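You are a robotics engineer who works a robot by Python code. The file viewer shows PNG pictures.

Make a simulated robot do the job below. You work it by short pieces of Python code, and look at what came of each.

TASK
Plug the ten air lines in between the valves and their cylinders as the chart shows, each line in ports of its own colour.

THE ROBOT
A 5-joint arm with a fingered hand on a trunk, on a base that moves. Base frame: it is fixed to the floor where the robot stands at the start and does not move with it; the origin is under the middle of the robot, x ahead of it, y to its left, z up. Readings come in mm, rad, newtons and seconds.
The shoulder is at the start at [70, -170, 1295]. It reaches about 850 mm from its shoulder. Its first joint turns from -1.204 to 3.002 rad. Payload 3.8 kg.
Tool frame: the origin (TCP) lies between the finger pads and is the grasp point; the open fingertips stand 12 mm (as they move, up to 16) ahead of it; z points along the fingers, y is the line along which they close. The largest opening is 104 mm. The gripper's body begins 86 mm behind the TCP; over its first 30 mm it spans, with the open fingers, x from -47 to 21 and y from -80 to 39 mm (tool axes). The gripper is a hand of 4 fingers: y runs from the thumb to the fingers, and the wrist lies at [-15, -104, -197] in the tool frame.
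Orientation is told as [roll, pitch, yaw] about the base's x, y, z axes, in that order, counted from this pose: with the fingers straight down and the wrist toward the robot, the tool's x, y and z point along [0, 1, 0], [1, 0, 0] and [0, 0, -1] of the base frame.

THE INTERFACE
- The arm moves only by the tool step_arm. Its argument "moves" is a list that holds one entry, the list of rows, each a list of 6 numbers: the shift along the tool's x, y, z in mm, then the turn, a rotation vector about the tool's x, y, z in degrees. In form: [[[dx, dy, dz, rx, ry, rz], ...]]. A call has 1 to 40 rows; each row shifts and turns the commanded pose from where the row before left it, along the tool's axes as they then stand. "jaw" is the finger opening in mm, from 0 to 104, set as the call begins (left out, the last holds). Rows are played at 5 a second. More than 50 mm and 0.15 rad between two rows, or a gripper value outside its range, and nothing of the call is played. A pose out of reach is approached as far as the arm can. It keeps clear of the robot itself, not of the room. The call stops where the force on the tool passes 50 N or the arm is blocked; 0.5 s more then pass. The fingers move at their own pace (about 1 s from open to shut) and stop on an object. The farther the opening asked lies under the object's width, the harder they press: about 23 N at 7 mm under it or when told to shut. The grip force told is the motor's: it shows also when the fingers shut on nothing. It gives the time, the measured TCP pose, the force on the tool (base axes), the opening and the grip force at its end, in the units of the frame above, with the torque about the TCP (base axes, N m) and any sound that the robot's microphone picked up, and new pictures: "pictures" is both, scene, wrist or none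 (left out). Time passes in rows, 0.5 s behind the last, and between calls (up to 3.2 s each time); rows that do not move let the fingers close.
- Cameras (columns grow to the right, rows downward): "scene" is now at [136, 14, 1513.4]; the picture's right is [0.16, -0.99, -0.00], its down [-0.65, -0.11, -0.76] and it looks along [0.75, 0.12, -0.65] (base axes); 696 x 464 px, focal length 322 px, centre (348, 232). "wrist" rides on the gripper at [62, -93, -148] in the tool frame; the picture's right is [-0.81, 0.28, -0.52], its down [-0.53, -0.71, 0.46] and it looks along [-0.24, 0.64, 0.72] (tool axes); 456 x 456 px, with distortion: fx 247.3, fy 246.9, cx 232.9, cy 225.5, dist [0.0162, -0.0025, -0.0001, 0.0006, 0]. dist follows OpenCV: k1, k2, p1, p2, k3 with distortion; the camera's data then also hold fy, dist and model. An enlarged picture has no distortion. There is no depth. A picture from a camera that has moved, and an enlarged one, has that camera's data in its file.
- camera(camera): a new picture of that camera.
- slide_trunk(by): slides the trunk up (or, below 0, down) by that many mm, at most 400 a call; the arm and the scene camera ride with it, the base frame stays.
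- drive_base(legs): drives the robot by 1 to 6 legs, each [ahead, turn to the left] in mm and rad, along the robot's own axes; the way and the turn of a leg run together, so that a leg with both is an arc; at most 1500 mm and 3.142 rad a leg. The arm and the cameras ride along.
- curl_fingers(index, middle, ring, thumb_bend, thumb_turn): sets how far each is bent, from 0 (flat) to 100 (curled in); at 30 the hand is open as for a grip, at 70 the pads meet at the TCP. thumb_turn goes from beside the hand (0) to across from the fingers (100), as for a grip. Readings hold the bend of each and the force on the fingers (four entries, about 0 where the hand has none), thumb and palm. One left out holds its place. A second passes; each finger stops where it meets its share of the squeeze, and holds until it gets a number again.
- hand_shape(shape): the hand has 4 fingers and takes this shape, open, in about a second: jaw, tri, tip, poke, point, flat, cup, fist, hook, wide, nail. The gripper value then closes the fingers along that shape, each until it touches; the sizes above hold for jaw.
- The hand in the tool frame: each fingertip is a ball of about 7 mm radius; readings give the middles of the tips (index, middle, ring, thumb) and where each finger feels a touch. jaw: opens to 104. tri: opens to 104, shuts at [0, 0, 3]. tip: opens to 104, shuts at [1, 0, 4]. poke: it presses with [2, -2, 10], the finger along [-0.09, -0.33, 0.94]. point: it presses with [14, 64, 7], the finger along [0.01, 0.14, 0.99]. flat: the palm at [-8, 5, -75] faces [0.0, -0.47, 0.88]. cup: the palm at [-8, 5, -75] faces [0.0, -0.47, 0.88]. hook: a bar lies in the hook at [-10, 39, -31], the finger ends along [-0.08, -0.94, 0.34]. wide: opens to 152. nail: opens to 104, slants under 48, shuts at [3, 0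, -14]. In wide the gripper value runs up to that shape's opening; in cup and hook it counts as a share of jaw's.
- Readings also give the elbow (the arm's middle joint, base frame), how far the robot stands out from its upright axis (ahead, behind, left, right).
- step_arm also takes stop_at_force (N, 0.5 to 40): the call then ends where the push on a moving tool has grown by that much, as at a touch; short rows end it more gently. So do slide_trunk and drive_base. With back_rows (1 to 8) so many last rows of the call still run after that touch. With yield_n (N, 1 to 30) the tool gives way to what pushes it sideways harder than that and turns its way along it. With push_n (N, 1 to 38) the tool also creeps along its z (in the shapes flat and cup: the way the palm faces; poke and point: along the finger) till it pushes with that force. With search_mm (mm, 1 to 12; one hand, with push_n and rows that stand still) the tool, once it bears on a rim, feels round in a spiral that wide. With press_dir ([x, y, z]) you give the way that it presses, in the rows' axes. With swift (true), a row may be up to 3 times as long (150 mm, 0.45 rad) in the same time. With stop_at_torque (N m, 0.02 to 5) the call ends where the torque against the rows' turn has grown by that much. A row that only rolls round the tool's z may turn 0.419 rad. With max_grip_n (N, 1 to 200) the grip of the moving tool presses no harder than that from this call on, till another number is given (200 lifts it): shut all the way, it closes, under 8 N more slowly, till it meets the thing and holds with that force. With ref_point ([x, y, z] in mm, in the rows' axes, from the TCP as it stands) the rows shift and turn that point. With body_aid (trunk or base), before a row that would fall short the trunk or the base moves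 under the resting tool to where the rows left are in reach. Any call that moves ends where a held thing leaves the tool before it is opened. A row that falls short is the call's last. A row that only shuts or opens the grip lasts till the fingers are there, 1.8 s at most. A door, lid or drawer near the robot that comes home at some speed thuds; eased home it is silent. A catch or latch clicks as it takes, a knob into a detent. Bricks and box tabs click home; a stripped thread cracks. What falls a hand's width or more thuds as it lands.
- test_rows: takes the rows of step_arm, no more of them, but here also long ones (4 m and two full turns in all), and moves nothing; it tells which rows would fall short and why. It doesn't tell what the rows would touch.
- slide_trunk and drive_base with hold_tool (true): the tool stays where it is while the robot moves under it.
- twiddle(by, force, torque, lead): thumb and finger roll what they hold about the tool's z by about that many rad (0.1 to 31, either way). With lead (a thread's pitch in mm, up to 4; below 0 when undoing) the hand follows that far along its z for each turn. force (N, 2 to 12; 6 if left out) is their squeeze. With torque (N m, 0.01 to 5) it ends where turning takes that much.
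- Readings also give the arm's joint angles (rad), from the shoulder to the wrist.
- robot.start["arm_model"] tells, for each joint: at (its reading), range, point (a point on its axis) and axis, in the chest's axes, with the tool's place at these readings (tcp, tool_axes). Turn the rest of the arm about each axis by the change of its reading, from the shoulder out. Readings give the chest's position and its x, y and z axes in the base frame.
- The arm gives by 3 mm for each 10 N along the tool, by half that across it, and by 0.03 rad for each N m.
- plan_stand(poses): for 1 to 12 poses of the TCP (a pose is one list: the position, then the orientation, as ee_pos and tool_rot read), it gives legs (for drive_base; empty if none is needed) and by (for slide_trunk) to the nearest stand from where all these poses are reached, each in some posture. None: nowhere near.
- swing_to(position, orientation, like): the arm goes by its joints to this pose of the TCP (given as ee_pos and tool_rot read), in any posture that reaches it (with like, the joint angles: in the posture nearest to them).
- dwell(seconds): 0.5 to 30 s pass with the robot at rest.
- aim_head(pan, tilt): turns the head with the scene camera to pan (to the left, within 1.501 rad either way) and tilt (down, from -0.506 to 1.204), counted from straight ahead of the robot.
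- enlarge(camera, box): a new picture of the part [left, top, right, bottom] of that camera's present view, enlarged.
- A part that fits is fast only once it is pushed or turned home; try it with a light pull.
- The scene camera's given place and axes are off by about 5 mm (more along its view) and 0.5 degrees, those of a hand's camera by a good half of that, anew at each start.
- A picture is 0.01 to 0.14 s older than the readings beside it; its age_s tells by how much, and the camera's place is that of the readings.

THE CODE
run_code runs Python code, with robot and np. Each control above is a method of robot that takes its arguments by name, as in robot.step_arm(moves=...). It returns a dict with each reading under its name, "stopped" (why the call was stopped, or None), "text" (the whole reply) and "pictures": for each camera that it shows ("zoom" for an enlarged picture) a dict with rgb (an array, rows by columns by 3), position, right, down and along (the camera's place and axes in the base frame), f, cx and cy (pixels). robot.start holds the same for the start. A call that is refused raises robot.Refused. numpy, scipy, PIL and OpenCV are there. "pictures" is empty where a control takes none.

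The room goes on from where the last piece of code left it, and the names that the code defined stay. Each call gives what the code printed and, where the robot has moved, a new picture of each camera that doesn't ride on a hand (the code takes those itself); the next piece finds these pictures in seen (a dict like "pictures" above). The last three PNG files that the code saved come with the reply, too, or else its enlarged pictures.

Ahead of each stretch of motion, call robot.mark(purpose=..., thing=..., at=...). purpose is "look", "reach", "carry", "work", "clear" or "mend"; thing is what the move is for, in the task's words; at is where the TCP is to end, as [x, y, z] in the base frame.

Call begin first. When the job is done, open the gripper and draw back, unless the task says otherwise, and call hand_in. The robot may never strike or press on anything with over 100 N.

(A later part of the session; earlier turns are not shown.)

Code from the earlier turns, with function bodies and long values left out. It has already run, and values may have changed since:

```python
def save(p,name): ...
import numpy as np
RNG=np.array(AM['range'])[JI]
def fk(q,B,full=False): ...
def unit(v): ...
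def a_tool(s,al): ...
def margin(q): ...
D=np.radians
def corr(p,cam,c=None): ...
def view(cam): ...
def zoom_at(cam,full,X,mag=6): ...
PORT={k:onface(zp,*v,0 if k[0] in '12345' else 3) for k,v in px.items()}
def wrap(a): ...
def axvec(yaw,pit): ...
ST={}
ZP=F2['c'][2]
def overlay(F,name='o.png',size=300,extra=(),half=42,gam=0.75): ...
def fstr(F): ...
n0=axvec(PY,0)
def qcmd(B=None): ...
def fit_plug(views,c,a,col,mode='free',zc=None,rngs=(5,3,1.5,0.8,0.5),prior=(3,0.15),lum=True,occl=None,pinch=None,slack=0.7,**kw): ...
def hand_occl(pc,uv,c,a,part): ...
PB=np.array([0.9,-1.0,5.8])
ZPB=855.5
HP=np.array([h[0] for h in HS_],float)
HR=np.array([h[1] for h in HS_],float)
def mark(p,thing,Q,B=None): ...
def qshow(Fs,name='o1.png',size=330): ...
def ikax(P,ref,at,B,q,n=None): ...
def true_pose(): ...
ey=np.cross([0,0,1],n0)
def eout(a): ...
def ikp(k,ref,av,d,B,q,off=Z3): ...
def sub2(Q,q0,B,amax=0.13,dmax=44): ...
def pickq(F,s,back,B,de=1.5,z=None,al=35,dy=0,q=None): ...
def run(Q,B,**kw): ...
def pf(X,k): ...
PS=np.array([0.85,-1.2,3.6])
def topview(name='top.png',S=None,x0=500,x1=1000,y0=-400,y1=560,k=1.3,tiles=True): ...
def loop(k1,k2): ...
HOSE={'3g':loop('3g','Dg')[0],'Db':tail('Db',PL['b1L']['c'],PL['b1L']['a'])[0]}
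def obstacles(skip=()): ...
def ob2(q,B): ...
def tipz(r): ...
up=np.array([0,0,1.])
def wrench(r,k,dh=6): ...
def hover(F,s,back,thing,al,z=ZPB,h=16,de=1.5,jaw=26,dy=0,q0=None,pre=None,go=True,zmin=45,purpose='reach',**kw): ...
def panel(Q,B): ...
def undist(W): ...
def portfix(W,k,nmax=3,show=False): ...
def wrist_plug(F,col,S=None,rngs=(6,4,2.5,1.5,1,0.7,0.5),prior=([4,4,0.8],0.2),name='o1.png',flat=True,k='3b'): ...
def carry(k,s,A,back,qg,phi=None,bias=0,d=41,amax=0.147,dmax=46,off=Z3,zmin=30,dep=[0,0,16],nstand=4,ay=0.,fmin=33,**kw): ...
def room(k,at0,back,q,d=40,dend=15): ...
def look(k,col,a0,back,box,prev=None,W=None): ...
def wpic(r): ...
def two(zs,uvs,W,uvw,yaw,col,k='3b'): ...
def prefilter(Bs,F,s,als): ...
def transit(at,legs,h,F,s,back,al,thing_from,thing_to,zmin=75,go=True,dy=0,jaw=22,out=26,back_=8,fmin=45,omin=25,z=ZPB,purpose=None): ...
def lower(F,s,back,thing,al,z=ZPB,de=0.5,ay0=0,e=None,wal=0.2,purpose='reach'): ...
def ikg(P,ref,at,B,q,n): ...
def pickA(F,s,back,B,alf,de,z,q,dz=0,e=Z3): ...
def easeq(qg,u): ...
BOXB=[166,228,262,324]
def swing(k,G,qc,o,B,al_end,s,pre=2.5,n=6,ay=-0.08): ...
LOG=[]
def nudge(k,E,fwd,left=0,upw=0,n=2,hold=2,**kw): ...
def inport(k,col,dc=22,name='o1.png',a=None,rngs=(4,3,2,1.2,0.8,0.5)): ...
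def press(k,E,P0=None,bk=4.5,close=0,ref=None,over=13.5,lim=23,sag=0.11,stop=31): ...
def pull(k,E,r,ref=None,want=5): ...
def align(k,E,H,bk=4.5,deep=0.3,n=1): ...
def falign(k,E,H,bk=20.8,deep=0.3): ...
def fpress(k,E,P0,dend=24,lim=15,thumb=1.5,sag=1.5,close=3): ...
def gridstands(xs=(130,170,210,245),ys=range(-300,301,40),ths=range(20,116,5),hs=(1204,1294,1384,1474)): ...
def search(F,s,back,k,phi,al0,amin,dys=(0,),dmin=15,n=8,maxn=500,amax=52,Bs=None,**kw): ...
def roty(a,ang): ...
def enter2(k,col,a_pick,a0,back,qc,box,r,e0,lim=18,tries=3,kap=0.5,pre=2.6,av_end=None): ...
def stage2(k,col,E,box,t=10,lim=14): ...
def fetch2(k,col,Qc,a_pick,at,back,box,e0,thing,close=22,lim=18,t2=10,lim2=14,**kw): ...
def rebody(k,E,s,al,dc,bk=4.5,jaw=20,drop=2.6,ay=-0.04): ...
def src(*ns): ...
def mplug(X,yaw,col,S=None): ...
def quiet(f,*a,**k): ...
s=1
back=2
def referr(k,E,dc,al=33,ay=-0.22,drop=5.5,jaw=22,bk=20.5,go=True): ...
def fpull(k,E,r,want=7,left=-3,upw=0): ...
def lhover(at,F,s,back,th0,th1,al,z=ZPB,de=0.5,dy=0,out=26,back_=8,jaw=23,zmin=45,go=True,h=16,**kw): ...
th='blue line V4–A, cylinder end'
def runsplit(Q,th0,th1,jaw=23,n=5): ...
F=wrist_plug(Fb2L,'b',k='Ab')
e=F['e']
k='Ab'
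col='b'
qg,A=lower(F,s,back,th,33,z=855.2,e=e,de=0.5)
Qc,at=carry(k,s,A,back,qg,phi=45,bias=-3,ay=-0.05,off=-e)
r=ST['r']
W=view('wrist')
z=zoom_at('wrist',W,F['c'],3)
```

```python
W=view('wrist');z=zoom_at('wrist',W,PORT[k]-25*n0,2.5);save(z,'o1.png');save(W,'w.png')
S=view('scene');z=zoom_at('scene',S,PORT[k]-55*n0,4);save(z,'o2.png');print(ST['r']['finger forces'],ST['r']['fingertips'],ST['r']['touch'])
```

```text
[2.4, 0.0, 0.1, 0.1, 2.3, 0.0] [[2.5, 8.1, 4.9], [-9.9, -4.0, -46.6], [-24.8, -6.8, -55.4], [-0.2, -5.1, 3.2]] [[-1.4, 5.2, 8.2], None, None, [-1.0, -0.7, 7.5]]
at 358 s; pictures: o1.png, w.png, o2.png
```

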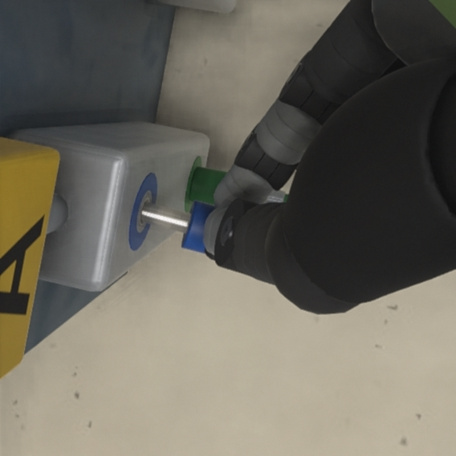

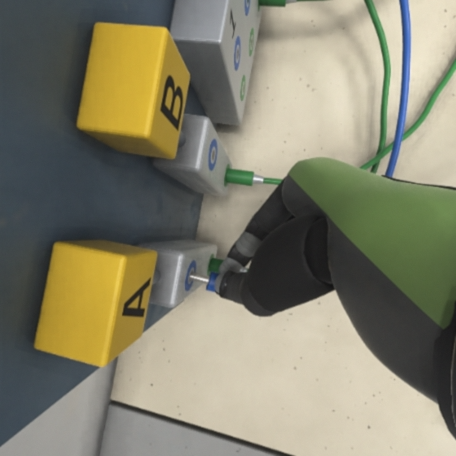

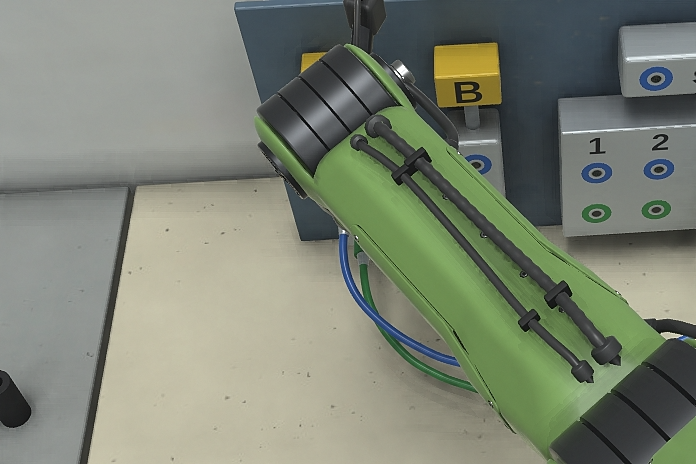

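```python
for dz in (0.2,0.4):
    H=inport(k,col,27,a=unit(n0+dz*up),name='o%d.png'%(1 if dz<0.3 else 2))
r0=robot.camera(camera='wrist');print({k_:v for k_,v in r0.items() if k_ in ('contact_force','finger forces','touch','clock','gripper_width','fingertips')})
z=zoom_at('wrist',view('wrist'),PORT[k]-18*n0,5);save(z,'o3.png')
```

```text
n [24] centre [27.8  2.   0.3] tip [-3.1 -0.6 -0.1] dir -4.7 -0.7 last shift -0.1 pinch [26.7 -3.7  2.7] e [-0.8  0.8  0.3]
n [32] centre [27.3  2.6 -1.5] tip [-3.6 -0.5 -0.4] dir -5.8 1.9 last shift -2.6 pinch [26.7 -3.7  2.7] e [-0.8  0.8  0.3]
{}
at 358 s; pictures: o1.png, o2.png, o3.png
```

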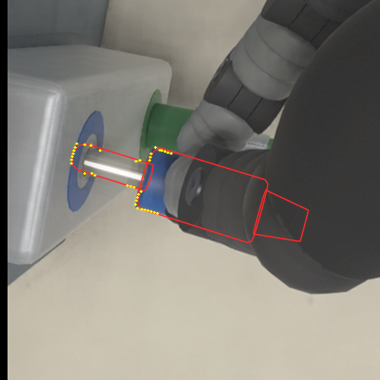

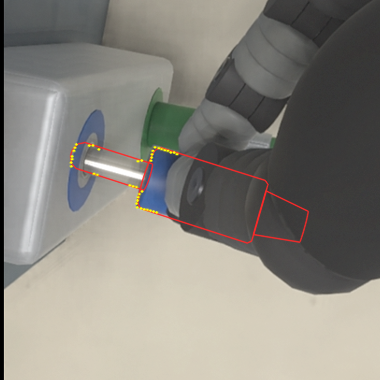

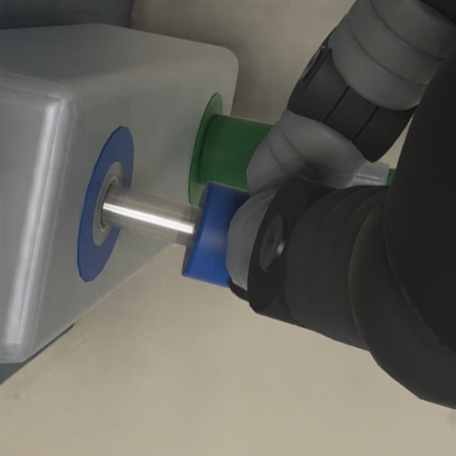

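```python
B=ST['B'];r=ST['r'];tp=np.array(r['fingertips']);mid=(tp[0]+tp[3])/2;R=ST['R'];av=R.T@n0;eo=eout(av)
print('av',av.round(2),'eout world (n,left,up)',[(R@eo)@x for x in (n0,ey,up)],'y world',[R[:,1]@x for x in (n0,ey,up)])
g=ST['p']+R@(mid+12.1*eo);print('groove',pf(g,k).round(1),'PB',pf(ST['p']+R@PB,k).round(1),'cmd',pf(fk(qcmd(),B)[0]+fk(qcmd(),B)[1]@PB,k).round(1))
W=view('wrist');v,_=portfix(W,k);z=zoom_at('wrist',W,PORT[k]-22*n0,4.5);z['position']=np.array(z['position'])-v;o_=corr(z,'wrist')['position'];print('cam',pf(o_,k).round())
for dl,du in ((2.2,-1),(3,-3),(3.6,-5),(4.2,-7)):
    a=unit(n0*27-dl*ey-du*up);c=PORT[k]-27*a
    H=fit_plug([('wrist',z)],c,a,col,rngs=(3,2,1.2,0.8,0.5),prior=(0.8,0.02),occl=hand_occl);print(dl,du,H['n'],pf(H['c'],k).round(1),pf(H['c']+31*H['a'],k).round(1),H['med'] if 'med' in H else '')
    if du==-5: overlay(H,'o1.png',420)
```

```text
av [ 0.85 -0.05  0.53] eout world (n,left,up) [np.float64(7.939018248374499e-17), np.float64(0.6508481429549556), np.float64(-0.7592079391129191)] y world [np.float64(-0.050150969958025156), np.float64(-0.7582525885741379), np.float64(-0.6500291471410248)]
groove [26.4  2.2 -8.5] PB [25.5 -2.7  1.1] cmd [24.7 -3.6  0.9]
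cam [ 50. -40. 177.]
2.2 -1 [28] [27.6  2.3 -1.4] [-3.2 -0.3 -0.3] 
3 -3 [27] [27.   3.  -3.4] [-3.7 -0.6 -0.2] 
3.6 -5 [29] [26.2  3.4 -5.3] [-4.  -0.7  0.1] 
4.2 -7 [31] [25.8  4.  -7.2] [-3.9 -0.8  0.2]
at 358 s; pictures: o1.png
```

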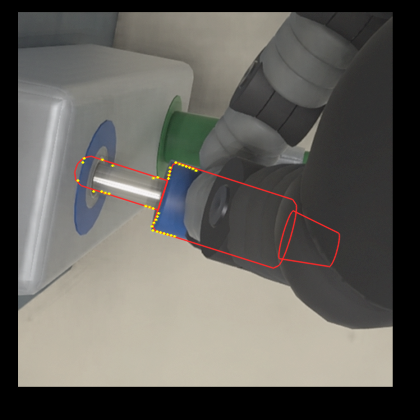

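```python
q0=qcmd();p,R=fk(q0,B);P0=p+R@PB;av=R.T@n0;eo=R@eout(av);o=-H_e if False else -np.array([-0.8,0.8,0.3])
q1=ikax(P0+10.3*eo,PB,av,B,q0);cm=pf(P0+10.3*eo-o,k);print(cm.round(1),ob2(q1,B),panel([q1],B))
Q=[q1,q1];q=q1
for d,u in ((25.6,0.6),(25.5,0.25),(25,0),(23,0),(21.5,0),(21.5,0)): q=ikp(k,PB,av,d,B,q,o+u*(cm[1]*ey+cm[2]*up));Q.append(q)
robot.mark(purpose='mend',thing='grip the blue plug anew at port A',at=fk(q,B)[0].round().tolist())
r1=run(np.array([q1]),B,jaw=13.5,max_grip_n=20,pictures='wrist')
r=run(np.array(Q),B,jaw=0,max_grip_n=20,pictures='wrist')
G=look(k,col,av,0.5,BOXB,None,wpic(r));wrench(r,k);E=dict(G=G,q=q,o=o,av=av,B=B,inside=True)
qshow([G],'o1.png');save(wpic(r1),'w.png')
```

```text
[25.5  4.  -6.6] (34, 49) [15.714]
  t 359.2 F [0.5 0.1 0.7] w 9.7 g 0.0 stop None heard None
  t 361.6 F [-0.3  0.7  0.4] w 0.0 g 19.7 stop None heard None
  look n 8/9 ports 0 tip depth 11.1 off [-1.  -3.7] dir -0.6 -4.7 | alpha 35.2 out 0.2 along 0.4 y -0.1 ay 1
axial 0.3 side(left,up) 0.7 0.4 | moment at hole (left,up) 22 -3 | as side force on the tool 0.1 0.8
at 362 s; pictures: scene, o1.png, w.png
```

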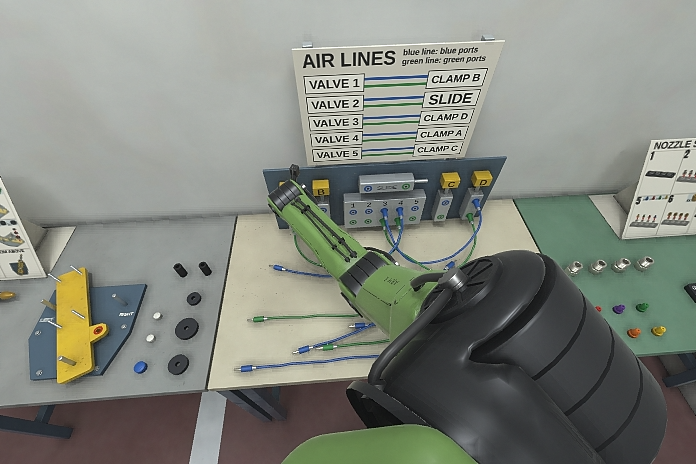

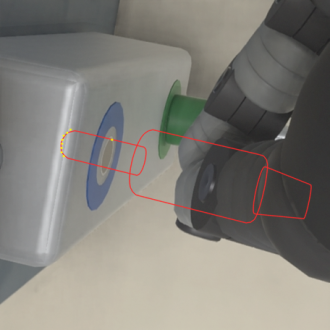

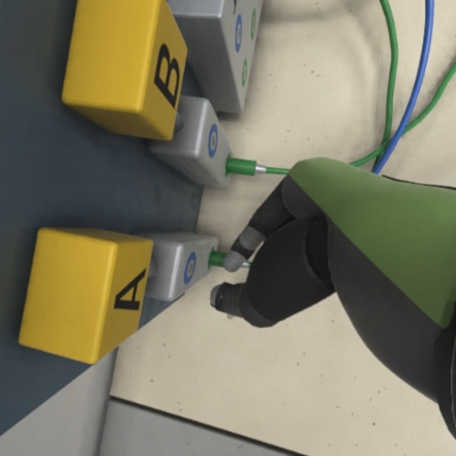

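```python
S=topview();z=zoom_at('scene',S,np.array([810,410,ZP]),5);save(z,'o1.png');W=view('wrist');save(W,'w.png')
```

```text
at 362 s; pictures: top.png, o1.png, w.png
```

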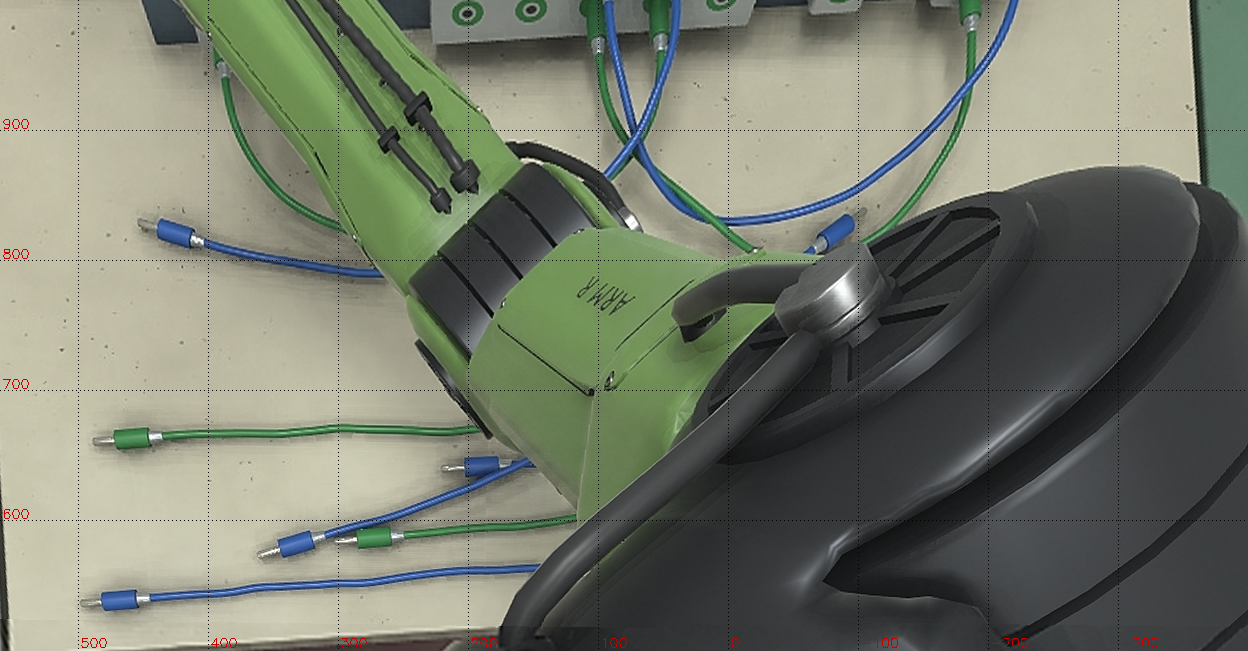

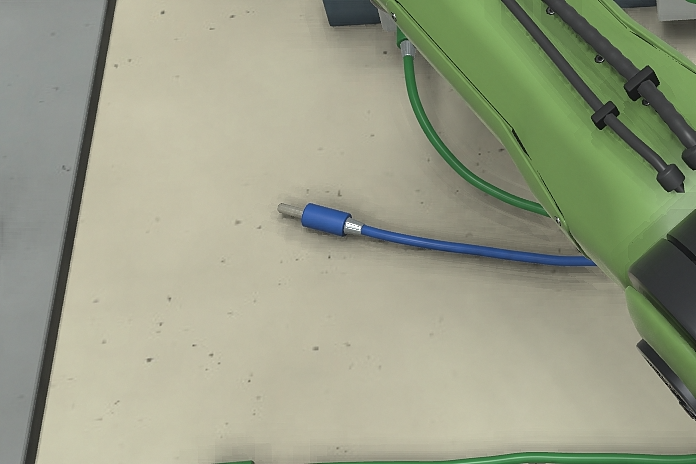

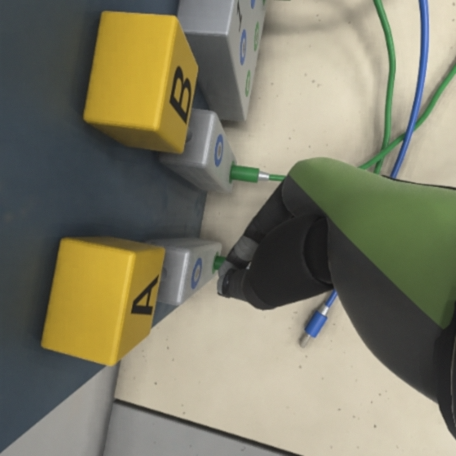

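```python
def fit2(X,yaw,col,S,W=None,pit=0,k=None):
    X=np.array([X[0],X[1],X[2] if len(X)>2 else ZP]);v=[('scene',zoom_at('scene',S,X,6))]
    if W is not None:
        z=zoom_at('wrist',W,X,4)
        if k: z['position']=np.array(z['position'])-portfix(W,k)[0]
        v.append(('wrist',z))
    G_=fit_plug(v,X,axvec(D(yaw),D(pit)),col,rngs=(6,4,2.5,1.5,1,0.7,0.5),prior=([6,6,3],0.3));print(fstr(G_));overlay(G_,'o1.png',300);return G_
F0=fit2((821,424),72,'b',S,W,k='Ab')
for dy in (0,5,10): print(dy,[(a_,q_.round(2),round(margin(q_),2),ob2(q_,B),panel([q_],B).round()) for a_,q_ in pickq(F0,1,2,B,0.5,855.5,33,dy)])
```

```text
c [819.  423.9 857.2] yaw 72.7 pit 0.1 n [155, 141] med [0.09, 0.1]
0 []
5 []
10 [(np.float64(42.4), array([ 0.28,  0.2 ,  0.74, -0.11,  1.24]), np.float64(0.6), (43, -12), array([71.]))]
at 362 s; pictures: o1.png
```

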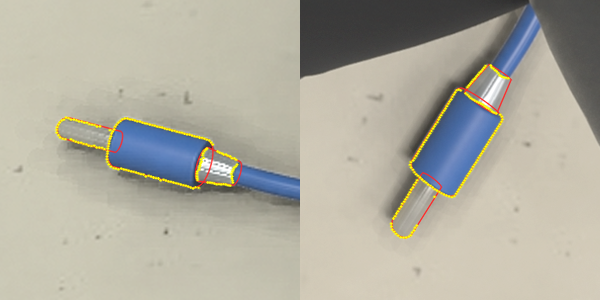

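```python
Bs=gridstands(xs=(190,210,230,250),ys=range(140,381,20),ths=range(15,66,5),hs=(1294,1384,1474))
o=search(F0,1,2,'Ab',(40,18),33,27,amax=42,Bs=Bs,dys=(0,4,8),n=14,maxn=400)
```

```text
candidates 525 1
0 0.95 1 [210. 180.] 45 1294 al 39.1 dy 8 [ 0.1  0.3  1.6 -0.9  1.3] (44, -7) phi 46.0 [ 0.5  0.3  1.6 -1.7  2.6] m 0.28 se 0.15 panel 9 (41, 51)
1 1.08 2 [190. 160.] 50 1294 al 35.6 dy 8 [ 0.2  0.3  1.6 -1.   1.3] (44, -8) phi 40.0 [ 0.6  0.4  1.4 -1.7  2.6] m 0.23 se 0.16 panel 9 (42, 56)
2 1.13 1 [210. 180.] 50 1294 al 35.4 dy 8 [ 0.1  0.4  1.7 -1.   1.4] (44, -8) phi 37.0 [ 0.5  0.4  1.5 -1.8  2.6] m 0.16 se 0.15 panel 9 (43, 56)
3 1.19 1 [210. 180.] 40 1294 al 40.9 dy 8 [ 0.2  0.1  1.6 -0.9  1.2] (44, -9) phi 55.0 [ 0.5  0.2  1.5 -1.6  2.7] m 0.32 se 0.16 panel 9 (39, 48)
4 1.27 3 [190. 160.] 45 1294 al 39.6 dy 8 [ 0.2  0.2  1.5 -0.9  1.2] (44, -7) phi 49.0 [ 0.6  0.3  1.4 -1.6  2.7] m 0.32 se 0.16 panel 9 (40, 50)
5 1.37 2 [250. 220.] 35 1384 al 41.2 dy 8 [ 0.1  0.1  1.4 -0.6  1.1] (44, -9) phi 58.0 [ 0.3  0.2  1.6 -1.3  2.6] m 0.33 se 0.14 panel 9 (39, 47)
6 1.38 3 [230. 220.] 30 1474 al 38.7 dy 8 [ 0.3 -0.   0.8 -0.2  0.9] (44, -6) phi 58.0 [ 0.4  0.1  1.1 -1.   2.5] m 0.45 se 0.18 panel 9 (39, 48)
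7 1.40 3 [230. 240.] 45 1384 al 39.1 dy 8 [-0.   0.3  1.5 -0.6  1.3] (44, -7) phi 43.0 [ 0.3  0.4  1.6 -1.5  2.7] m 0.28 se 0.14 panel 9 (42, 53)
8 1.41 3 [230. 240.] 35 1474 al 37.5 dy 8 [ 0.2  0.1  0.9 -0.3  1. ] (44, -6) phi 52.0 [ 0.4  0.2  1.2 -1.1  2.6] m 0.42 se 0.17 panel 9 (40, 50)
9 1.41 3 [230. 240.] 40 1384 al 36.9 dy 8 [ 0.1  0.2  1.5 -0.7  1.2] (44, -7) phi 46.0 [ 0.4  0.3  1.5 -1.5  2.6] m 0.39 se 0.15 panel 9 (41, 53)
10 1.41 3 [190. 140.] 55 1294 al 36.0 dy 8 [ 0.1  0.4  1.6 -1.   1.5] (44, -7) phi 37.0 [ 0.6  0.5  1.4 -1.7  2.6] m 0.20 se 0.16 panel 9 (43, 56)
11 1.42 3 [230. 220.] 35 1474 al 40.0 dy 8 [ 0.3  0.1  0.9 -0.2  1. ] (44, -8) phi 58.0 [ 0.4  0.1  1.2 -1.   2.6] m 0.36 se 0.17 panel 9 (39, 48)
12 1.43 3 [230. 220.] 40 1384 al 40.2 dy 8 [ 0.1  0.2  1.4 -0.6  1.2] (44, -8) phi 52.0 [ 0.4  0.3  1.5 -1.4  2.7] m 0.30 se 0.15 panel 9 (40, 49)
13 1.45 3 [230. 240.] 40 1474 al 39.6 dy 8 [ 0.2  0.2  1.  -0.2  1.2] (44, -7) phi 52.0 [ 0.3  0.3  1.3 -1.1  2.7] m 0.30 se 0.16 panel 9 (40, 50)
at 362 s; pictures: none, as the robot has not moved
```

```python
o0=search(F0,1,2,'Ab',(42,15),33,27,amax=40,Bs=Bs,dys=(0,3),n=8,maxn=400)
for h in (1234,1264,1294,1324):
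    B1=ST['B'].copy();B1[3]=h
    print(h,[(dy,[(a_,round(margin(q_),2)) for a_,q_ in pickq(F0,1,2,B1,0.5,855.5,33,dy)]) for dy in (4,6,8,10)])
x=o[0];p,R=fk(x[4],x[2]);P,Rr=obstacles();X=p+HP@R.T;d=np.linalg.norm(X[:,None]-P[None],axis=2)-np.reshape(HR,(-1,1))-Rr[None];i,j=np.unravel_index(d.argmin(),d.shape);print(HP[i],X[i].round(),P[j].round(),d.min(),np.reshape(HR,-1)[i])
```

```text
candidates 299 1
0 1.48 3 [190. 300.] 35 1474 al 35.3 dy 3 [ 0.2  0.2  0.9 -0.3  1.1] (46, -1) phi 42.0 [ 0.5  0.3  1.1 -1.1  2.4] m 0.53 se 0.20 panel 9 (42, 55)
1 1.55 3 [190. 300.] 30 1474 al 34.4 dy 3 [ 0.3  0.1  0.8 -0.3  1. ] (46, -2) phi 45.0 [ 0.5  0.2  1.  -1.1  2.4] m 0.59 se 0.21 panel 9 (41, 55)
2 1.55 3 [190. 300.] 40 1474 al 37.3 dy 3 [ 0.2  0.3  0.9 -0.3  1.3] (46, -2) phi 39.0 [ 0.4  0.4  1.1 -1.1  2.5] m 0.42 se 0.18 panel 9 (42, 54)
3 1.58 3 [190. 300.] 30 1384 al 32.9 dy 3 [ 0.2  0.1  1.3 -0.7  1. ] (46, -2) phi 42.0 [ 0.6  0.2  1.3 -1.4  2.3] m 0.52 se 0.18 panel 9 (42, 57)
4 1.60 3 [190. 280.] 40 1384 al 35.5 dy 3 [ 0.1  0.3  1.4 -0.7  1.3] (46, -1) phi 39.0 [ 0.4  0.4  1.4 -1.5  2.5] m 0.47 se 0.17 panel 9 (43, 56)
5 1.60 3 [190. 280.] 35 1384 al 35.5 dy 3 [ 0.2  0.2  1.4 -0.7  1.1] (46, -1) phi 42.0 [ 0.5  0.3  1.3 -1.4  2.4] m 0.52 se 0.17 panel 9 (42, 55)
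6 1.61 3 [190. 300.] 35 1384 al 32.0 dy 3 [ 0.1  0.2  1.4 -0.7  1.1] (46, -2) phi 39.0 [ 0.5  0.3  1.3 -1.5  2.4] m 0.45 se 0.17 panel 9 (43, 59)
7 1.61 3 [190. 300.] 25 1474 al 34.1 dy 3 [ 0.4  0.   0.7 -0.3  0.9] (46, -2) phi 48.0 [ 0.6  0.1  0.9 -1.   2.3] m 0.51 se 0.24 panel 9 (40, 54)
1234 [(4, [(np.float64(46.9), np.float64(0.69))]), (6, [(np.float64(36.5), np.float64(0.7))]), (8, [(np.float64(31.4), np.float64(0.7))]), (10, [(np.float64(27.6), np.float64(0.69))])]
1264 [(4, []), (6, [(np.float64(40.6), np.float64(0.71))]), (8, [(np.float64(34.0), np.float64(0.7))]), (10, [(np.float64(29.6), np.float64(0.69))])]
1294 [(4, []), (6, [(np.float64(46.7), np.float64(0.71))]), (8, [(np.float64(37.0), np.float64(0.69))]), (10, [(np.float64(31.7), np.float64(0.68))])]
1324 [(4, []), (6, [(np.float64(56.6), np.float64(0.7))]), (8, [(np.float64(40.3), np.float64(0.68))]), (10, [(np.float64(34.1), np.float64(0.67))])]
[-33.  28. -68.] [836. 345. 891.] [843. 350. 898.] -4.612542825122182 13.0
at 362 s; pictures: none, as the robot has not moved
```

```python
def enter2(k,col,a_pick,a0,back,qc,box,r,e0,lim=18,tries=3,kap=0.5,pre=2.6,av_end=None):
    B=ST['B'].copy();prev=None;e=e0.copy();LOG.clear();dlt=None
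    for i in range(tries+1):
        G=look(k,col,a0,back,box,prev,wpic(r));LOG.append(G)
        if G['n']<22: print('no fit');return None
        c,a=G['c'],G['a'];prev=(c,a);pc,Rk=fk(qc,B);bk=(c-PS)@a;Pp=c-bk*a;L=28+bk;lat=np.linalg.norm(G['lat']);Fa=-np.array(r['contact_force'])@n0
        if i==0: en=G['p']+G['R']@Pp-pc-Rk@Pp;e=e+(en-e)*(0.8 if G['nport'] else 0.35);dlt=wrap(np.arctan2(a[0],a[2])-np.arctan2(a_pick[0],a_pick[2]))
        o=-e;E=dict(G=G,q=qc,Pp=Pp,bk=bk,o=o,av=Rk.T@n0,inside=False,B=B)
        if i>0:
            tw=G['cw']+31*G['aw'];u=unit(tw-corr(G['z'],'wrist')['position']);t=tw-PORT[k];ul=u-(u@n0)*n0;lam=np.clip(-(t@ul)/(ul@ul),-7,7);t2=t+lam*u;dep2=t2@n0;lat2=np.linalg.norm(t2-dep2*n0)
            print('   along the view: depth %.1f lat %.1f shift %.1f'%(dep2,lat2,lam))
            if (G['dep']>1.6 and lat<(2.6 if G['dep']<2.6 else 3.4)) or (min(dep2,G['dep'])>2.6 and lat2<2.4): E['inside']=True;return E
        if i==tries: break
        near=G['dep']>-2.5;ap=roty(a,np.clip(dlt*(0.22 if near else kap),-0.16,0.16));aw=G['R']@ap;tilt=np.degrees(np.arccos(aw@n0));av0=Rk.T@n0;av1=av0 if av_end is None else av_end
        Sn=pf(G['p']+G['R']@(Pp+L*ap),k);n=int(np.clip(np.ceil(tilt/8),1,5));Q=[];q=qc
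        if near: q=ikax(pc+Rk@Pp-(2.5+0.45*max(Fa,0))*n0,Pp,av0,B,q);Q.append(q)
        steps=([(-7.5,0,0)] if np.linalg.norm(Sn[1:])>3.5 and not near else [])+[(-5.5,0,0),(-0.8,0,pre*0.5)]+[(0,(j+1)/n,pre) for j in range(n)]
        for tip,u,d in steps:
            w=unit(aw*(1-u)+n0*u);q=ikax(PORT[k]+o+(tip-0.5+1.0*u)*n0-(L-d)*w,Pp,unit(av0*(1-u)+av1*u),B,q);Q.append(q)
        print('   e',e.round(1),'drift %.1f tilt %.1f tip now'%(np.degrees(dlt),tilt),Sn.round(1),'rows',len(Q));Q=sub2(Q,qc,B);r=run(Q,B,max_grip_n=lim,pictures='wrist');qc=Q[-1]
        if r['stopped']: return None
    print('not in');return E
th='blue line V4–A, cylinder end (pick up again)'
transit(None,[],1294,F0,1,2,35,th,th,jaw=23,dy=8.5,z=855.5,purpose='mend',zmin=62,omin=15,go=False)
```

```text
waypoint [ 0.32  0.34  1.7  -1.45  1.88] [[859.0, 400.0, 1108.0], [859.0, 400.0, 928.0], [859.0, 400.0, 928.0]] min table/face/hose 61 45 15
rows 9 
 table [110, 125, 144, 163, 182, 201, 221, 234, 241] 
 face [18, 30, 37, 40, 41, 42, 43, 44, 45] 
 plugs [48, 64, 84, 103, 122, 143, 163, 177, 184] 
 elbow 329.0 every row is in reach
at 362 s; pictures: scene
```

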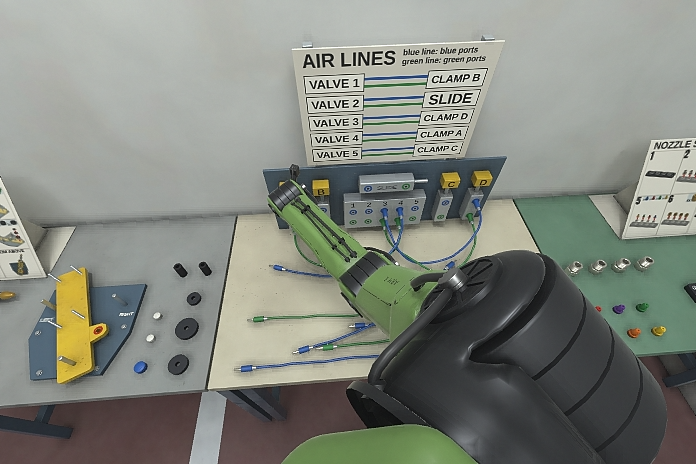

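```python
qw=np.array([0.32,0.34,1.7,-1.45,1.88]);print([panel([qw],np.r_[B[:3],h])[0].round() for h in (1474,1430,1380,1340,1294)])
r=transit(None,[],1294,F0,1,2,35,th,th,jaw=23,dy=8.5,z=855.5,purpose='mend',zmin=62,omin=15)
Q=hover(F0,1,2,th,35,z=855.5,de=0.5,jaw=23,zmin=40,dy=8.5,purpose='mend',go=False)
```

```text
[np.float64(59.0), np.float64(43.0), np.float64(43.0), np.float64(45.0), np.float64(45.0)]
waypoint [ 0.32  0.34  1.7  -1.45  1.88] [[859.0, 400.0, 1108.0], [859.0, 400.0, 928.0], [859.0, 400.0, 928.0]] min table/face/hose 61 45 15
rows 9 
 table [110, 125, 144, 163, 182, 201, 221, 234, 241] 
 face [18, 30, 37, 40, 41, 42, 43, 44, 45] 
 plugs [48, 64, 84, 103, 122, 143, 163, 177, 184] 
 elbow 329.0 every row is in reach
  t 363.7 F [ 0.6 -0.8 -0.3] w 24.4 g 0.0 stop None heard None
  t 366.4 F [ 0.  -0.4 -0.8] w 24.4 g 0.1 stop None heard None
   sync: meas-cmd [-0.2 -1.2  1.8] [-3. -0.  2.]
[207.5 184. ] 46.2 1296.2
alpha 35.4 q [ 0.14  0.29  1.65 -0.98  1.26] at grasp (44, -8) face [71.]
rows 8 
 table [59, 56, 50, 44, 36, 28, 22, 13] 
 face [46, 49, 53, 57, 61, 66, 70, 71] 
 plugs [15, 15, 13, 11, 9, 6, 5, 0] 
 elbow 130.0 every row is in reach
at 366 s; pictures: scene
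```

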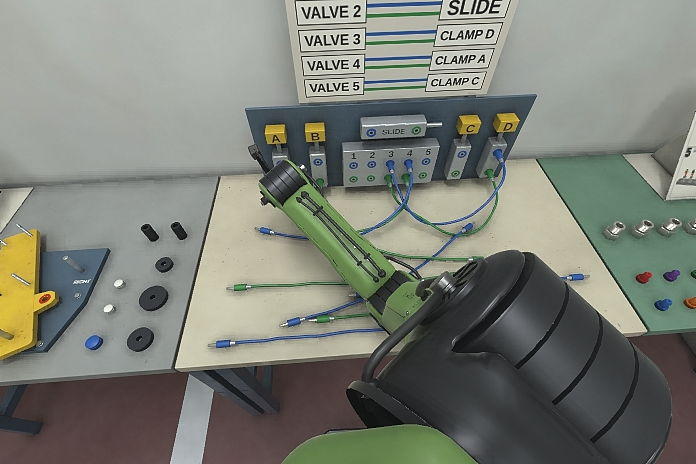

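```python
Q=hover(F0,1,2,th,35,z=855.5,de=0.5,jaw=23,zmin=40,dy=8.5,purpose='mend')
F=wrist_plug(F0,'b',k='Ab');e=F['e']
```

```text
alpha 35.4 q [ 0.14  0.29  1.65 -0.98  1.26] at grasp (44, -8) face [71.]
rows 8 
 table [59, 56, 50, 44, 36, 28, 22, 13] 
 face [46, 49, 53, 57, 61, 66, 70, 71] 
 plugs [15, 15, 13, 11, 9, 6, 5, 0] 
 elbow 130.0 every row is in reach
  t 368.4 F [-0.3 -0.8  0.6] w 24.4 g 0.1 stop None heard None
   portfix [-0.5  1.1 -1. ] [('Ab', [-0.2, 1.2, -1.1]), ('Bb', [0.0, 0.7, -1.3])]
c [818.3 424.4 857.3] yaw 72.8 pit 0.1 n [94] med [0.03] moved [-0.7  0.5  0. ] e [-0.8  2.2 -0.4]
at 368 s; pictures: scene, w.png, o1.png
```

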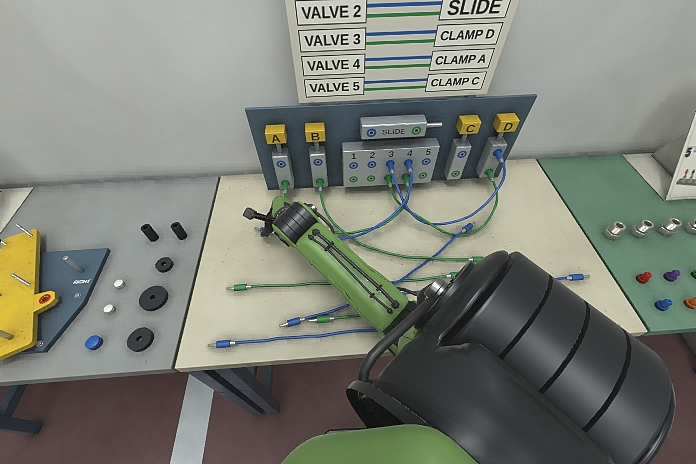

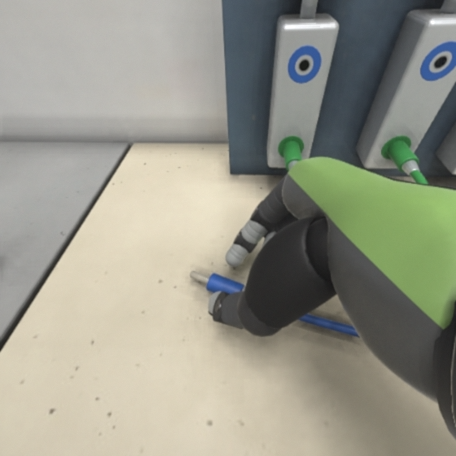

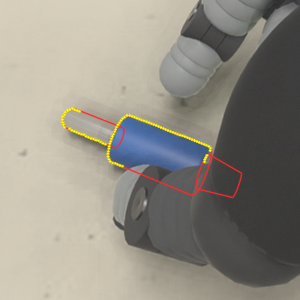

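```python
def lower(F,s,back,thing,al,z=ZPB,de=0.5,ay0=0,e=None,wal=0.2,purpose='reach',**kw):
    B=ST['B'];q0=qcmd();o=[]
    for alf in np.arange(10,58,1.):
        q,A,ay,okk=pickA(F,s,back,B,alf,de,z,q0,e=e)
        if okk and margin(q)>0.05: o.append((abs(ay-ay0)+wal*abs(A-al)+2*np.abs(q-q0).max(),alf,A,ay,q))
    _,alf,A,ay,qg=min(o,key=lambda x:x[0])
    Q=sub2([pickA(F,s,back,B,alf,de,z,qg,h,e)[0] for h in (10,4,1,0)],q0,B,amax=0.09,dmax=12)
    mark(purpose,thing,Q);r=run(Q,B,**kw);true_pose();X=tipz(r)
    print('alpha %.1f flat %.0f ay %.1f'%(A,alf,ay),'tips (along, side)',[(round(float((x-F['c'])@F['a']),1),round(float((x-F['c'])@np.cross([0,0,1],unit(F['a']*[1,1,0]))),1)) for x in X],'touch',r.get('touch'),r['fingertips'][0],r['fingertips'][3]);return Q[-1],A
B=ST['B'];print([(alf,)+tuple(np.round(pickA(F,1,2,B,alf,0.5,855.4,qcmd(),e=e)[1:3],1).tolist()) for alf in (30,33,36,39)])
qg,A=lower(F,1,2,th,35.5,z=855.4,e=e,de=0.5,ay0=8.5,wal=1.0,purpose='mend',jaw=18)
Qc,at=carry(k,1,A,2,qg,phi=46,bias=-3,ay=-0.05,off=-e,nstand=3,zmin=22)
room(k,at,2,Qc[-1])
```

```text
[(30, 29.8, 10.5), (33, 32.9, 9.1), (36, 35.9, 8.0), (39, 38.9, 7.1)]
  t 369.5 F [-0.5 -0.3  4.6] w 18.5 g 0.1 stop None heard None
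tip centres above table [7.7 8.8] F [-0.5 -0.3  4.6] [1.2, 0.1, 0.0, 0.0, 3.0, 0.0]
alpha 34.9 flat 35 ay 8.4 tips (along, side) [(-2.3, -16.7), (-6.5, 16.0)] touch [[-4.8, 17.0, 11.1], None, None, [-5.1, -18.7, 12.2]] [-0.4, 15.6, 3.9] [0.5, -17.4, 3.6]
phi 39.0 q [ 0.56  0.35  1.57 -1.87  2.55] of [np.float64(39.0)]
rows 13 
 table [11, 20, 29, 40, 48, 56, 64, 72, 81, 89, 97, 102, 104] 
 panel [71, 70, 67, 64, 61, 58, 57, 57, 55, 51, 49, 44, 33] 
 plugs [-3, 2, 6, 10, 14, 17, 18, 19, 24, 32, 40, 46, 47] 
 pinch [[818, 420, 869], [825, 417, 889], [838, 409, 911], [853, 400, 928], [868, 389, 947], [879, 379, 964], [894, 375, 972]] every row is in reach
(0,0) m 0.15/0.21 miss 0.0 panel 6 ob (43, 59) | (10,0) m 0.24/0.27 miss 0.0 panel 6 ob (41, 50) | (-10,0) m 0.05/0.12 miss 0.0 panel 6 ob (44, 62) | (0,6) m 0.21/0.27 miss 0.0 panel 7 ob (43, 58) | (0,-6) m 0.09/0.16 miss 0.0 panel 4 ob (43, 60)
at 370 s; pictures: scene
```

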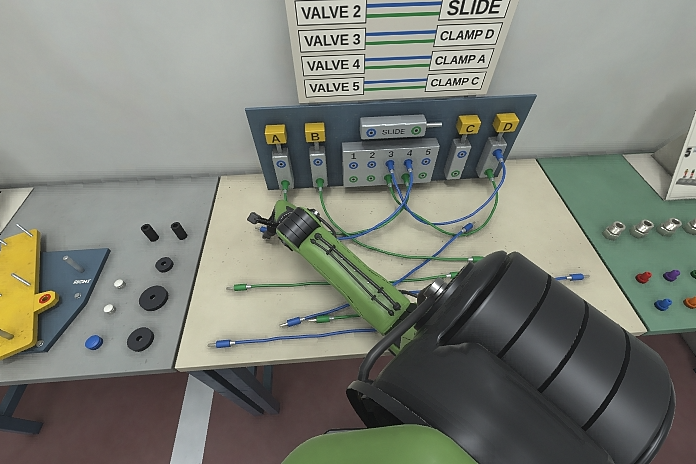

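```python
Qc,at=carry(k,1,A,2,qg,phi=46,bias=0,ay=0.03,off=-e,nstand=3,zmin=22)
room(k,at,2,Qc[-1])
Qc[:3]=easeq(qg,-0.4)
E=fetch2(k,col,Qc,a_tool(1,D(A)),at,2,BOXB,e,th)
```

```text
phi 41.0 q [ 0.49  0.36  1.65 -1.78  2.57] of [np.float64(41.0)]
rows 13 
 table [11, 21, 30, 40, 49, 57, 64, 72, 81, 90, 97, 102, 104] 
 panel [71, 70, 68, 65, 61, 58, 57, 57, 55, 51, 48, 44, 35] 
 plugs [-3, 2, 6, 10, 13, 16, 18, 20, 25, 32, 40, 46, 46] 
 pinch [[818, 420, 869], [824, 417, 889], [838, 409, 911], [852, 399, 928], [867, 389, 947], [879, 378, 964], [894, 375, 972]] every row is in reach
(0,0) m 0.24/0.29 miss 0.0 panel 7 ob (42, 55) | (10,0) m 0.19/0.23 miss 0.0 panel 7 ob (40, 45) | (-10,0) m 0.11/0.18 miss 0.0 panel 7 ob (44, 63) | (0,6) m 0.31/0.36 miss 0.0 panel 6 ob (43, 54) | (0,-6) m 0.17/0.23 miss 0.0 panel 6 ob (42, 57)
  t 373.1 F [ 0.5 -0.6  0.4] w 6.2 g 9.7 stop None heard None
  look n 81/88 ports 2 tip depth -10.8 off [4.3 1.5] dir 7.2 3.8 | alpha 36.3 out 1.3 along 0.5 y -0.3 ay -6
   e [-0.4  2.6  0.8] drift -1.6 tilt 8.3 tip now [13.8  4.2  1. ] rows 5
  t 374.6 F [-6.4 -2.3 -1.1] w 6.7 g 18.1 stop None heard None
  look n 68/85 ports 1 tip depth 4.1 off [0.6 1.3] dir 7.1 4.4 | alpha 35.3 out 0.7 along 0.8 y 0.4 ay -7
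   along the view: depth 4.6 lat 0.9 shift 1.3
  t 375.6 F [-10.5  -2.9  -1. ] w 6.4 g 14.2 stop None heard None
  look n 61/72 ports 1 tip depth 5.0 off [0.1 0.8] dir 2.8 2.5 | alpha 34.5 out 0.4 along 0.2 y 0.5 ay -2
   pinch [27.5 -2.3  1.5] [14.0, 0.0, 0.0, 0.0, 12.0, 0.0] axial 10.7 side(left,up) -2.2 -1.0 | moment at hole (left,up) -45 -10 | as side force on the tool 0.3 -1.3
at 376 s; pictures: scene, o1.png
```

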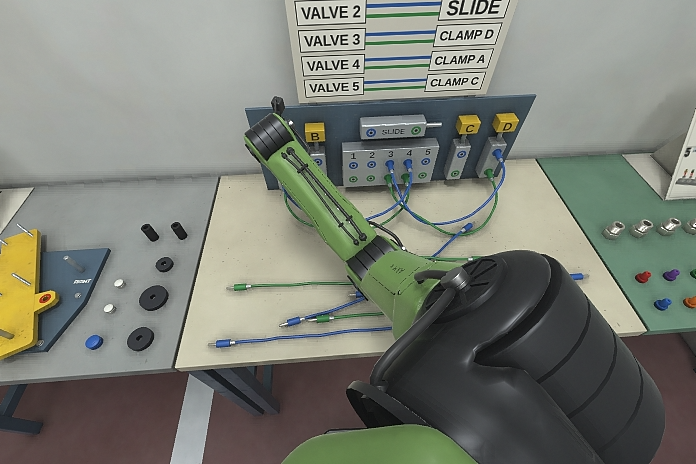

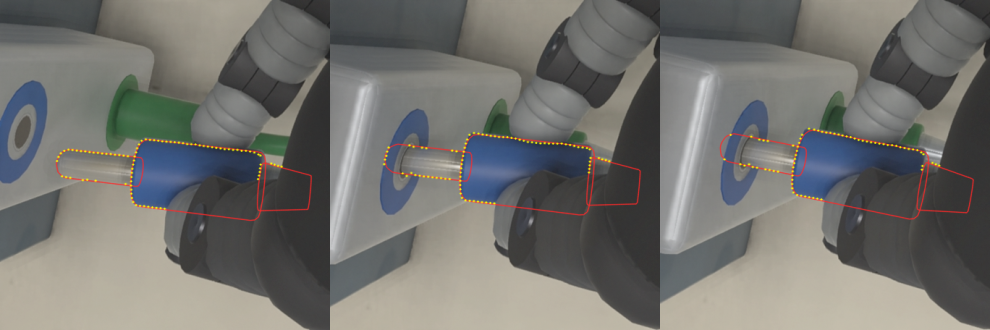

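```python
robot.mark(purpose='work',thing='feed the plug into port '+k,at=(PORT[k]-23*n0).round().tolist())
r=nudge(k,E,0,3.2,-0.6,n=2,hold=1)
G=look(k,col,E['G']['a'],E['bk'],BOXB,(E['G']['c'],E['G']['a']),wpic(r));E['G']=G;qshow([G],'o1.png')
```

```text
t 376.3 F [-10.3  -5.8  -0.3] w 6.4 g 14.3 stop None heard None
   pinch [27.7 -0.9  1.1] [15.8, 0.0, 0.1, 0.0, 11.7, 0.0] axial 10.6 side(left,up) -5.2 -0.3 | moment at hole (left,up) 66 51 | as side force on the tool -1.5 2.0
  look n 62/72 ports 1 tip depth 5.3 off [-0.  1.] dir 0.8 3.7 | alpha 32.5 out 0.2 along 0.6 y 0.8 ay -2
at 376 s; pictures: scene, o1.png
```

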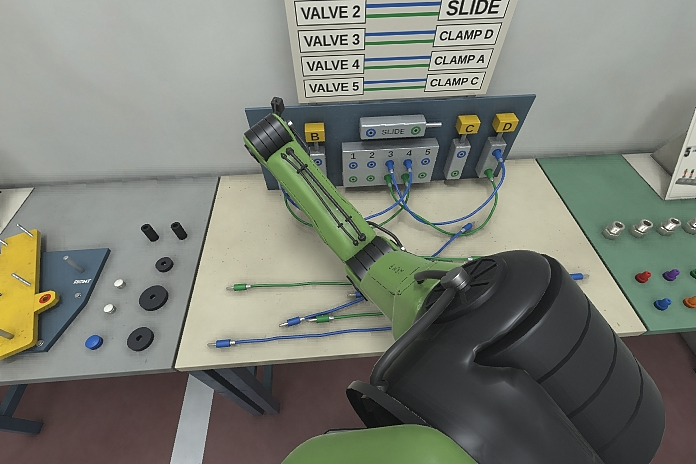

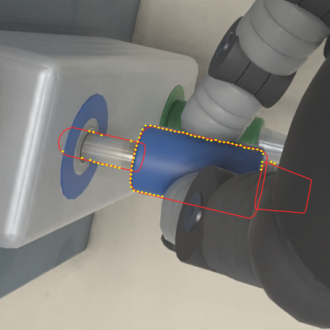

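```python
B=E['B'];q=E['q'];c,a=G['c'],G['a'];bk=(c-PS)@a;Pp=c-bk*a;p,R=fk(q,B);Pc=p+R@Pp;act=pf(G['p']+G['R']@Pp,k);Fv=np.array(r['contact_force'])
unl=act[1:]-0.55*np.array([Fv@ey,Fv[2]]);cm=pf(Pc,k);print('act',act.round(1),'unloaded',unl.round(1),'cmd',cm.round(1),'o',[E['o']@x for x in (n0,ey,up)])
unl[1]*=0.5
o=(cm[1]-unl[0])*ey+(cm[2]-unl[1])*up;av0=R.T@n0;av1=unit(a_tool(1,D(34))+[0,-0.125,0]);Q=[]
for u,dd in ((0.5,2.5),(1,3.5),(1,1.5),(1,0),(1,0)):
    q=ikp(k,Pp,unit(av0*(1-u)+av1*u),cm[0]+dd,B,q,o+(1-u)*(unl[0]*ey+unl[1]*up));Q.append(q)
print(margin(q),panel(Q,B).round())
r=run(np.array(Q),B,pictures='wrist');E.update(q=q,o=o,av=av1,Pp=Pp,bk=bk)
G=look(k,col,a,bk,BOXB,(c,a),wpic(r));E['G']=G;ST['p'],ST['R']=G['p'],G['R'];wrench(r,k);qshow([G],'o1.png')
```

```text
act [27.5 -0.5 -1.1] unloaded [ 2.3 -1. ] cmd [22.8  1.  -0.8] o [np.float64(0.2379039038734301), np.float64(1.4184608792035887), np.float64(-0.9194590226116446)]
0.16859860312045427 [15. 15. 13. 11. 11.]
  t 377.8 F [-1.2 -4.5  3.3] w 5.1 g 11.2 stop None heard None
  look n 18/30 ports 0 tip depth 6.1 off [ 0.1 -1.9] dir 2.7 -11.3 | alpha 44.7 out 1.4 along -1.9 y -1.6 ay -2
axial 1.5 side(left,up) -4.4 3.3 | moment at hole (left,up) 47 164 | as side force on the tool -5.5 1.6
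at 378 s; pictures: scene, o1.png
```

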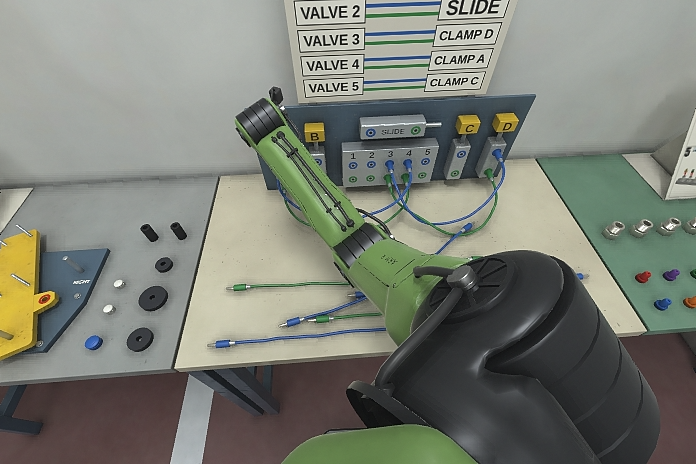

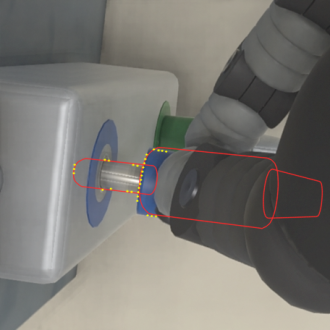

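```python
H=inport(k,col,23,a=unit(n0+0.1*up-0.08*ey));print(ST['r']['finger forces'],ST['r']['fingertips'])
z=zoom_at('wrist',view('wrist'),PORT[k]-18*n0,5);save(z,'o3.png')
```

```text
n [32] centre [20.6  2.6 -2.8] tip [-10.    0.5   1.7] dir -3.9 8.4 last shift 0.0 pinch [22.5 -2.8  6.2] e [ 0.4 -1.1  4.2]
[12.2, 0.1, 0.0, 0.1, 11.3, 0.0] [[1.5, 7.2, 3.5], [-7.9, -2.0, -59.0], [-24.7, -3.2, -65.7], [4.8, -5.7, 1.7]]
at 378 s; pictures: o1.png, o3.png
```

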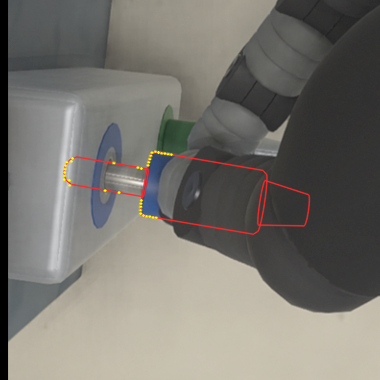

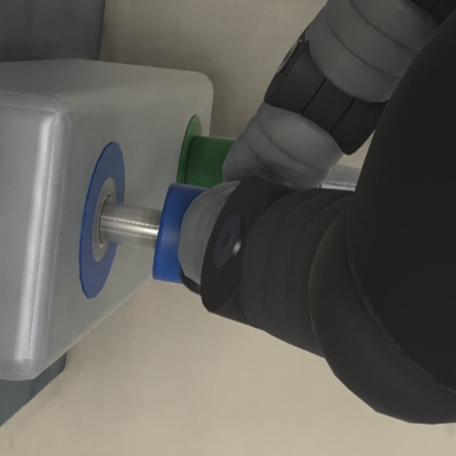

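```python
for al,ay in ((33,-0.22),(36,-0.22),(39,-0.22),(42,-0.22),(39,-0.17)): referr(k,E,21.5,al=al,ay=ay,go=False)
print(RNG, [E['o']@x for x in (n0,ey,up)])
```

```text
[11. 17. 24. 30. 18.] (39, 41) (42, 50) margins 0.08 0.10 [ 0.63  0.32  1.47 -1.92  2.67] miss 0.0
    [11. 17. 24. 30. 18.] (38, 41) (41, 50) margins 0.11 0.12 [ 0.6   0.32  1.5  -1.9   2.72] miss 0.0
    [11. 17. 24. 30. 18.] (38, 40) (41, 49) margins 0.14 0.15 [ 0.57  0.32  1.54 -1.86  2.78] miss 0.0
    [11. 17. 24. 30. 18.] (37, 40) (40, 49) margins 0.17 0.18 [ 0.54  0.32  1.57 -1.83  2.84] miss 0.0
    [11. 17. 24. 31. 19.] (37, 40) (40, 50) margins 0.17 0.18 [ 0.54  0.33  1.57 -1.83  2.76] miss 0.0
[[-1.152  2.967]
 [-0.401  2.566]
 [ 0.035  2.513]
 [-2.007  2.007]
 [-3.002  3.002]] [np.float64(-8.485275979499192e-18), np.float64(-1.294812584409265), np.float64(-0.27476817204315696)]
at 378 s; pictures: none, as the robot has not moved
```

```python
r=referr(k,E,21.5,al=35.5,ay=-0.22,drop=4.5)
H=inport(k,col,21.5,a=unit(n0+0.08*up+0.05*ey))
```

```text
[11. 17. 24. 30. 18.] (39, 42) (41, 50) margins 0.10 0.12 [ 0.6   0.32  1.5  -1.9   2.71] miss 0.0
  t 381.1 F [-0.2 -0.9  0.1] w 23.9 g 0.0 stop None heard None
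n [110] centre [20.8  0.  -4.1] tip [-9.6 -0.1  1.9] dir -0.2 11.2 last shift 0.1 pinch [43.4 -0.3 -6.1] e [-0.7  1.9 -0.5]
at 381 s; pictures: scene, o1.png
```

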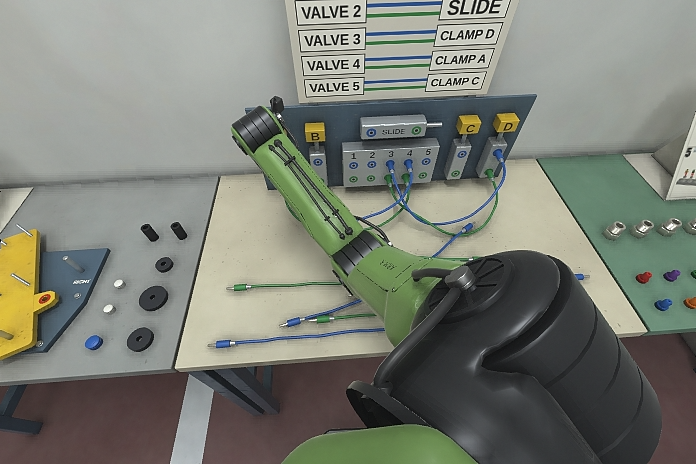

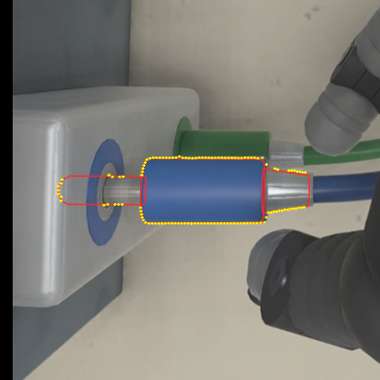

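```python
H['a']=unit(n0+0.14*up+0.003*ey);H['c']=PORT[k]-21.2*H['a']+0.3*up
P0=falign(k,E,H);print(P0)
r=fpress(k,E,P0,dend=22,lim=11,thumb=3.8,sag=0.5)
z=zoom_at('wrist',wpic(r),PORT[k]-20*n0,3);save(z,'o1.png')
```

```text
t 385.2 F [-0.1 -0.4  0.2] w 23.9 g 0.0 stop None heard None
[41.594 -0.125 -5.523]
  t 388.9 F [-18.9  -0.4  -4.5] w 0.1 g 10.6 stop None heard None
   pinch [31.1  3.8  1.5] [17.3, 0.0, 0.0, 0.0, 7.5, 0.1] [0.9, 7.9, 4.5] [-5.1, -6.0, 2.2] margin 0.13 axial 18.9 side(left,up) 0.8 -4.5 | moment at hole (left,up) -148 -93 | as side force on the tool 2.5 -4.0
at 389 s; pictures: scene, o1.png
```

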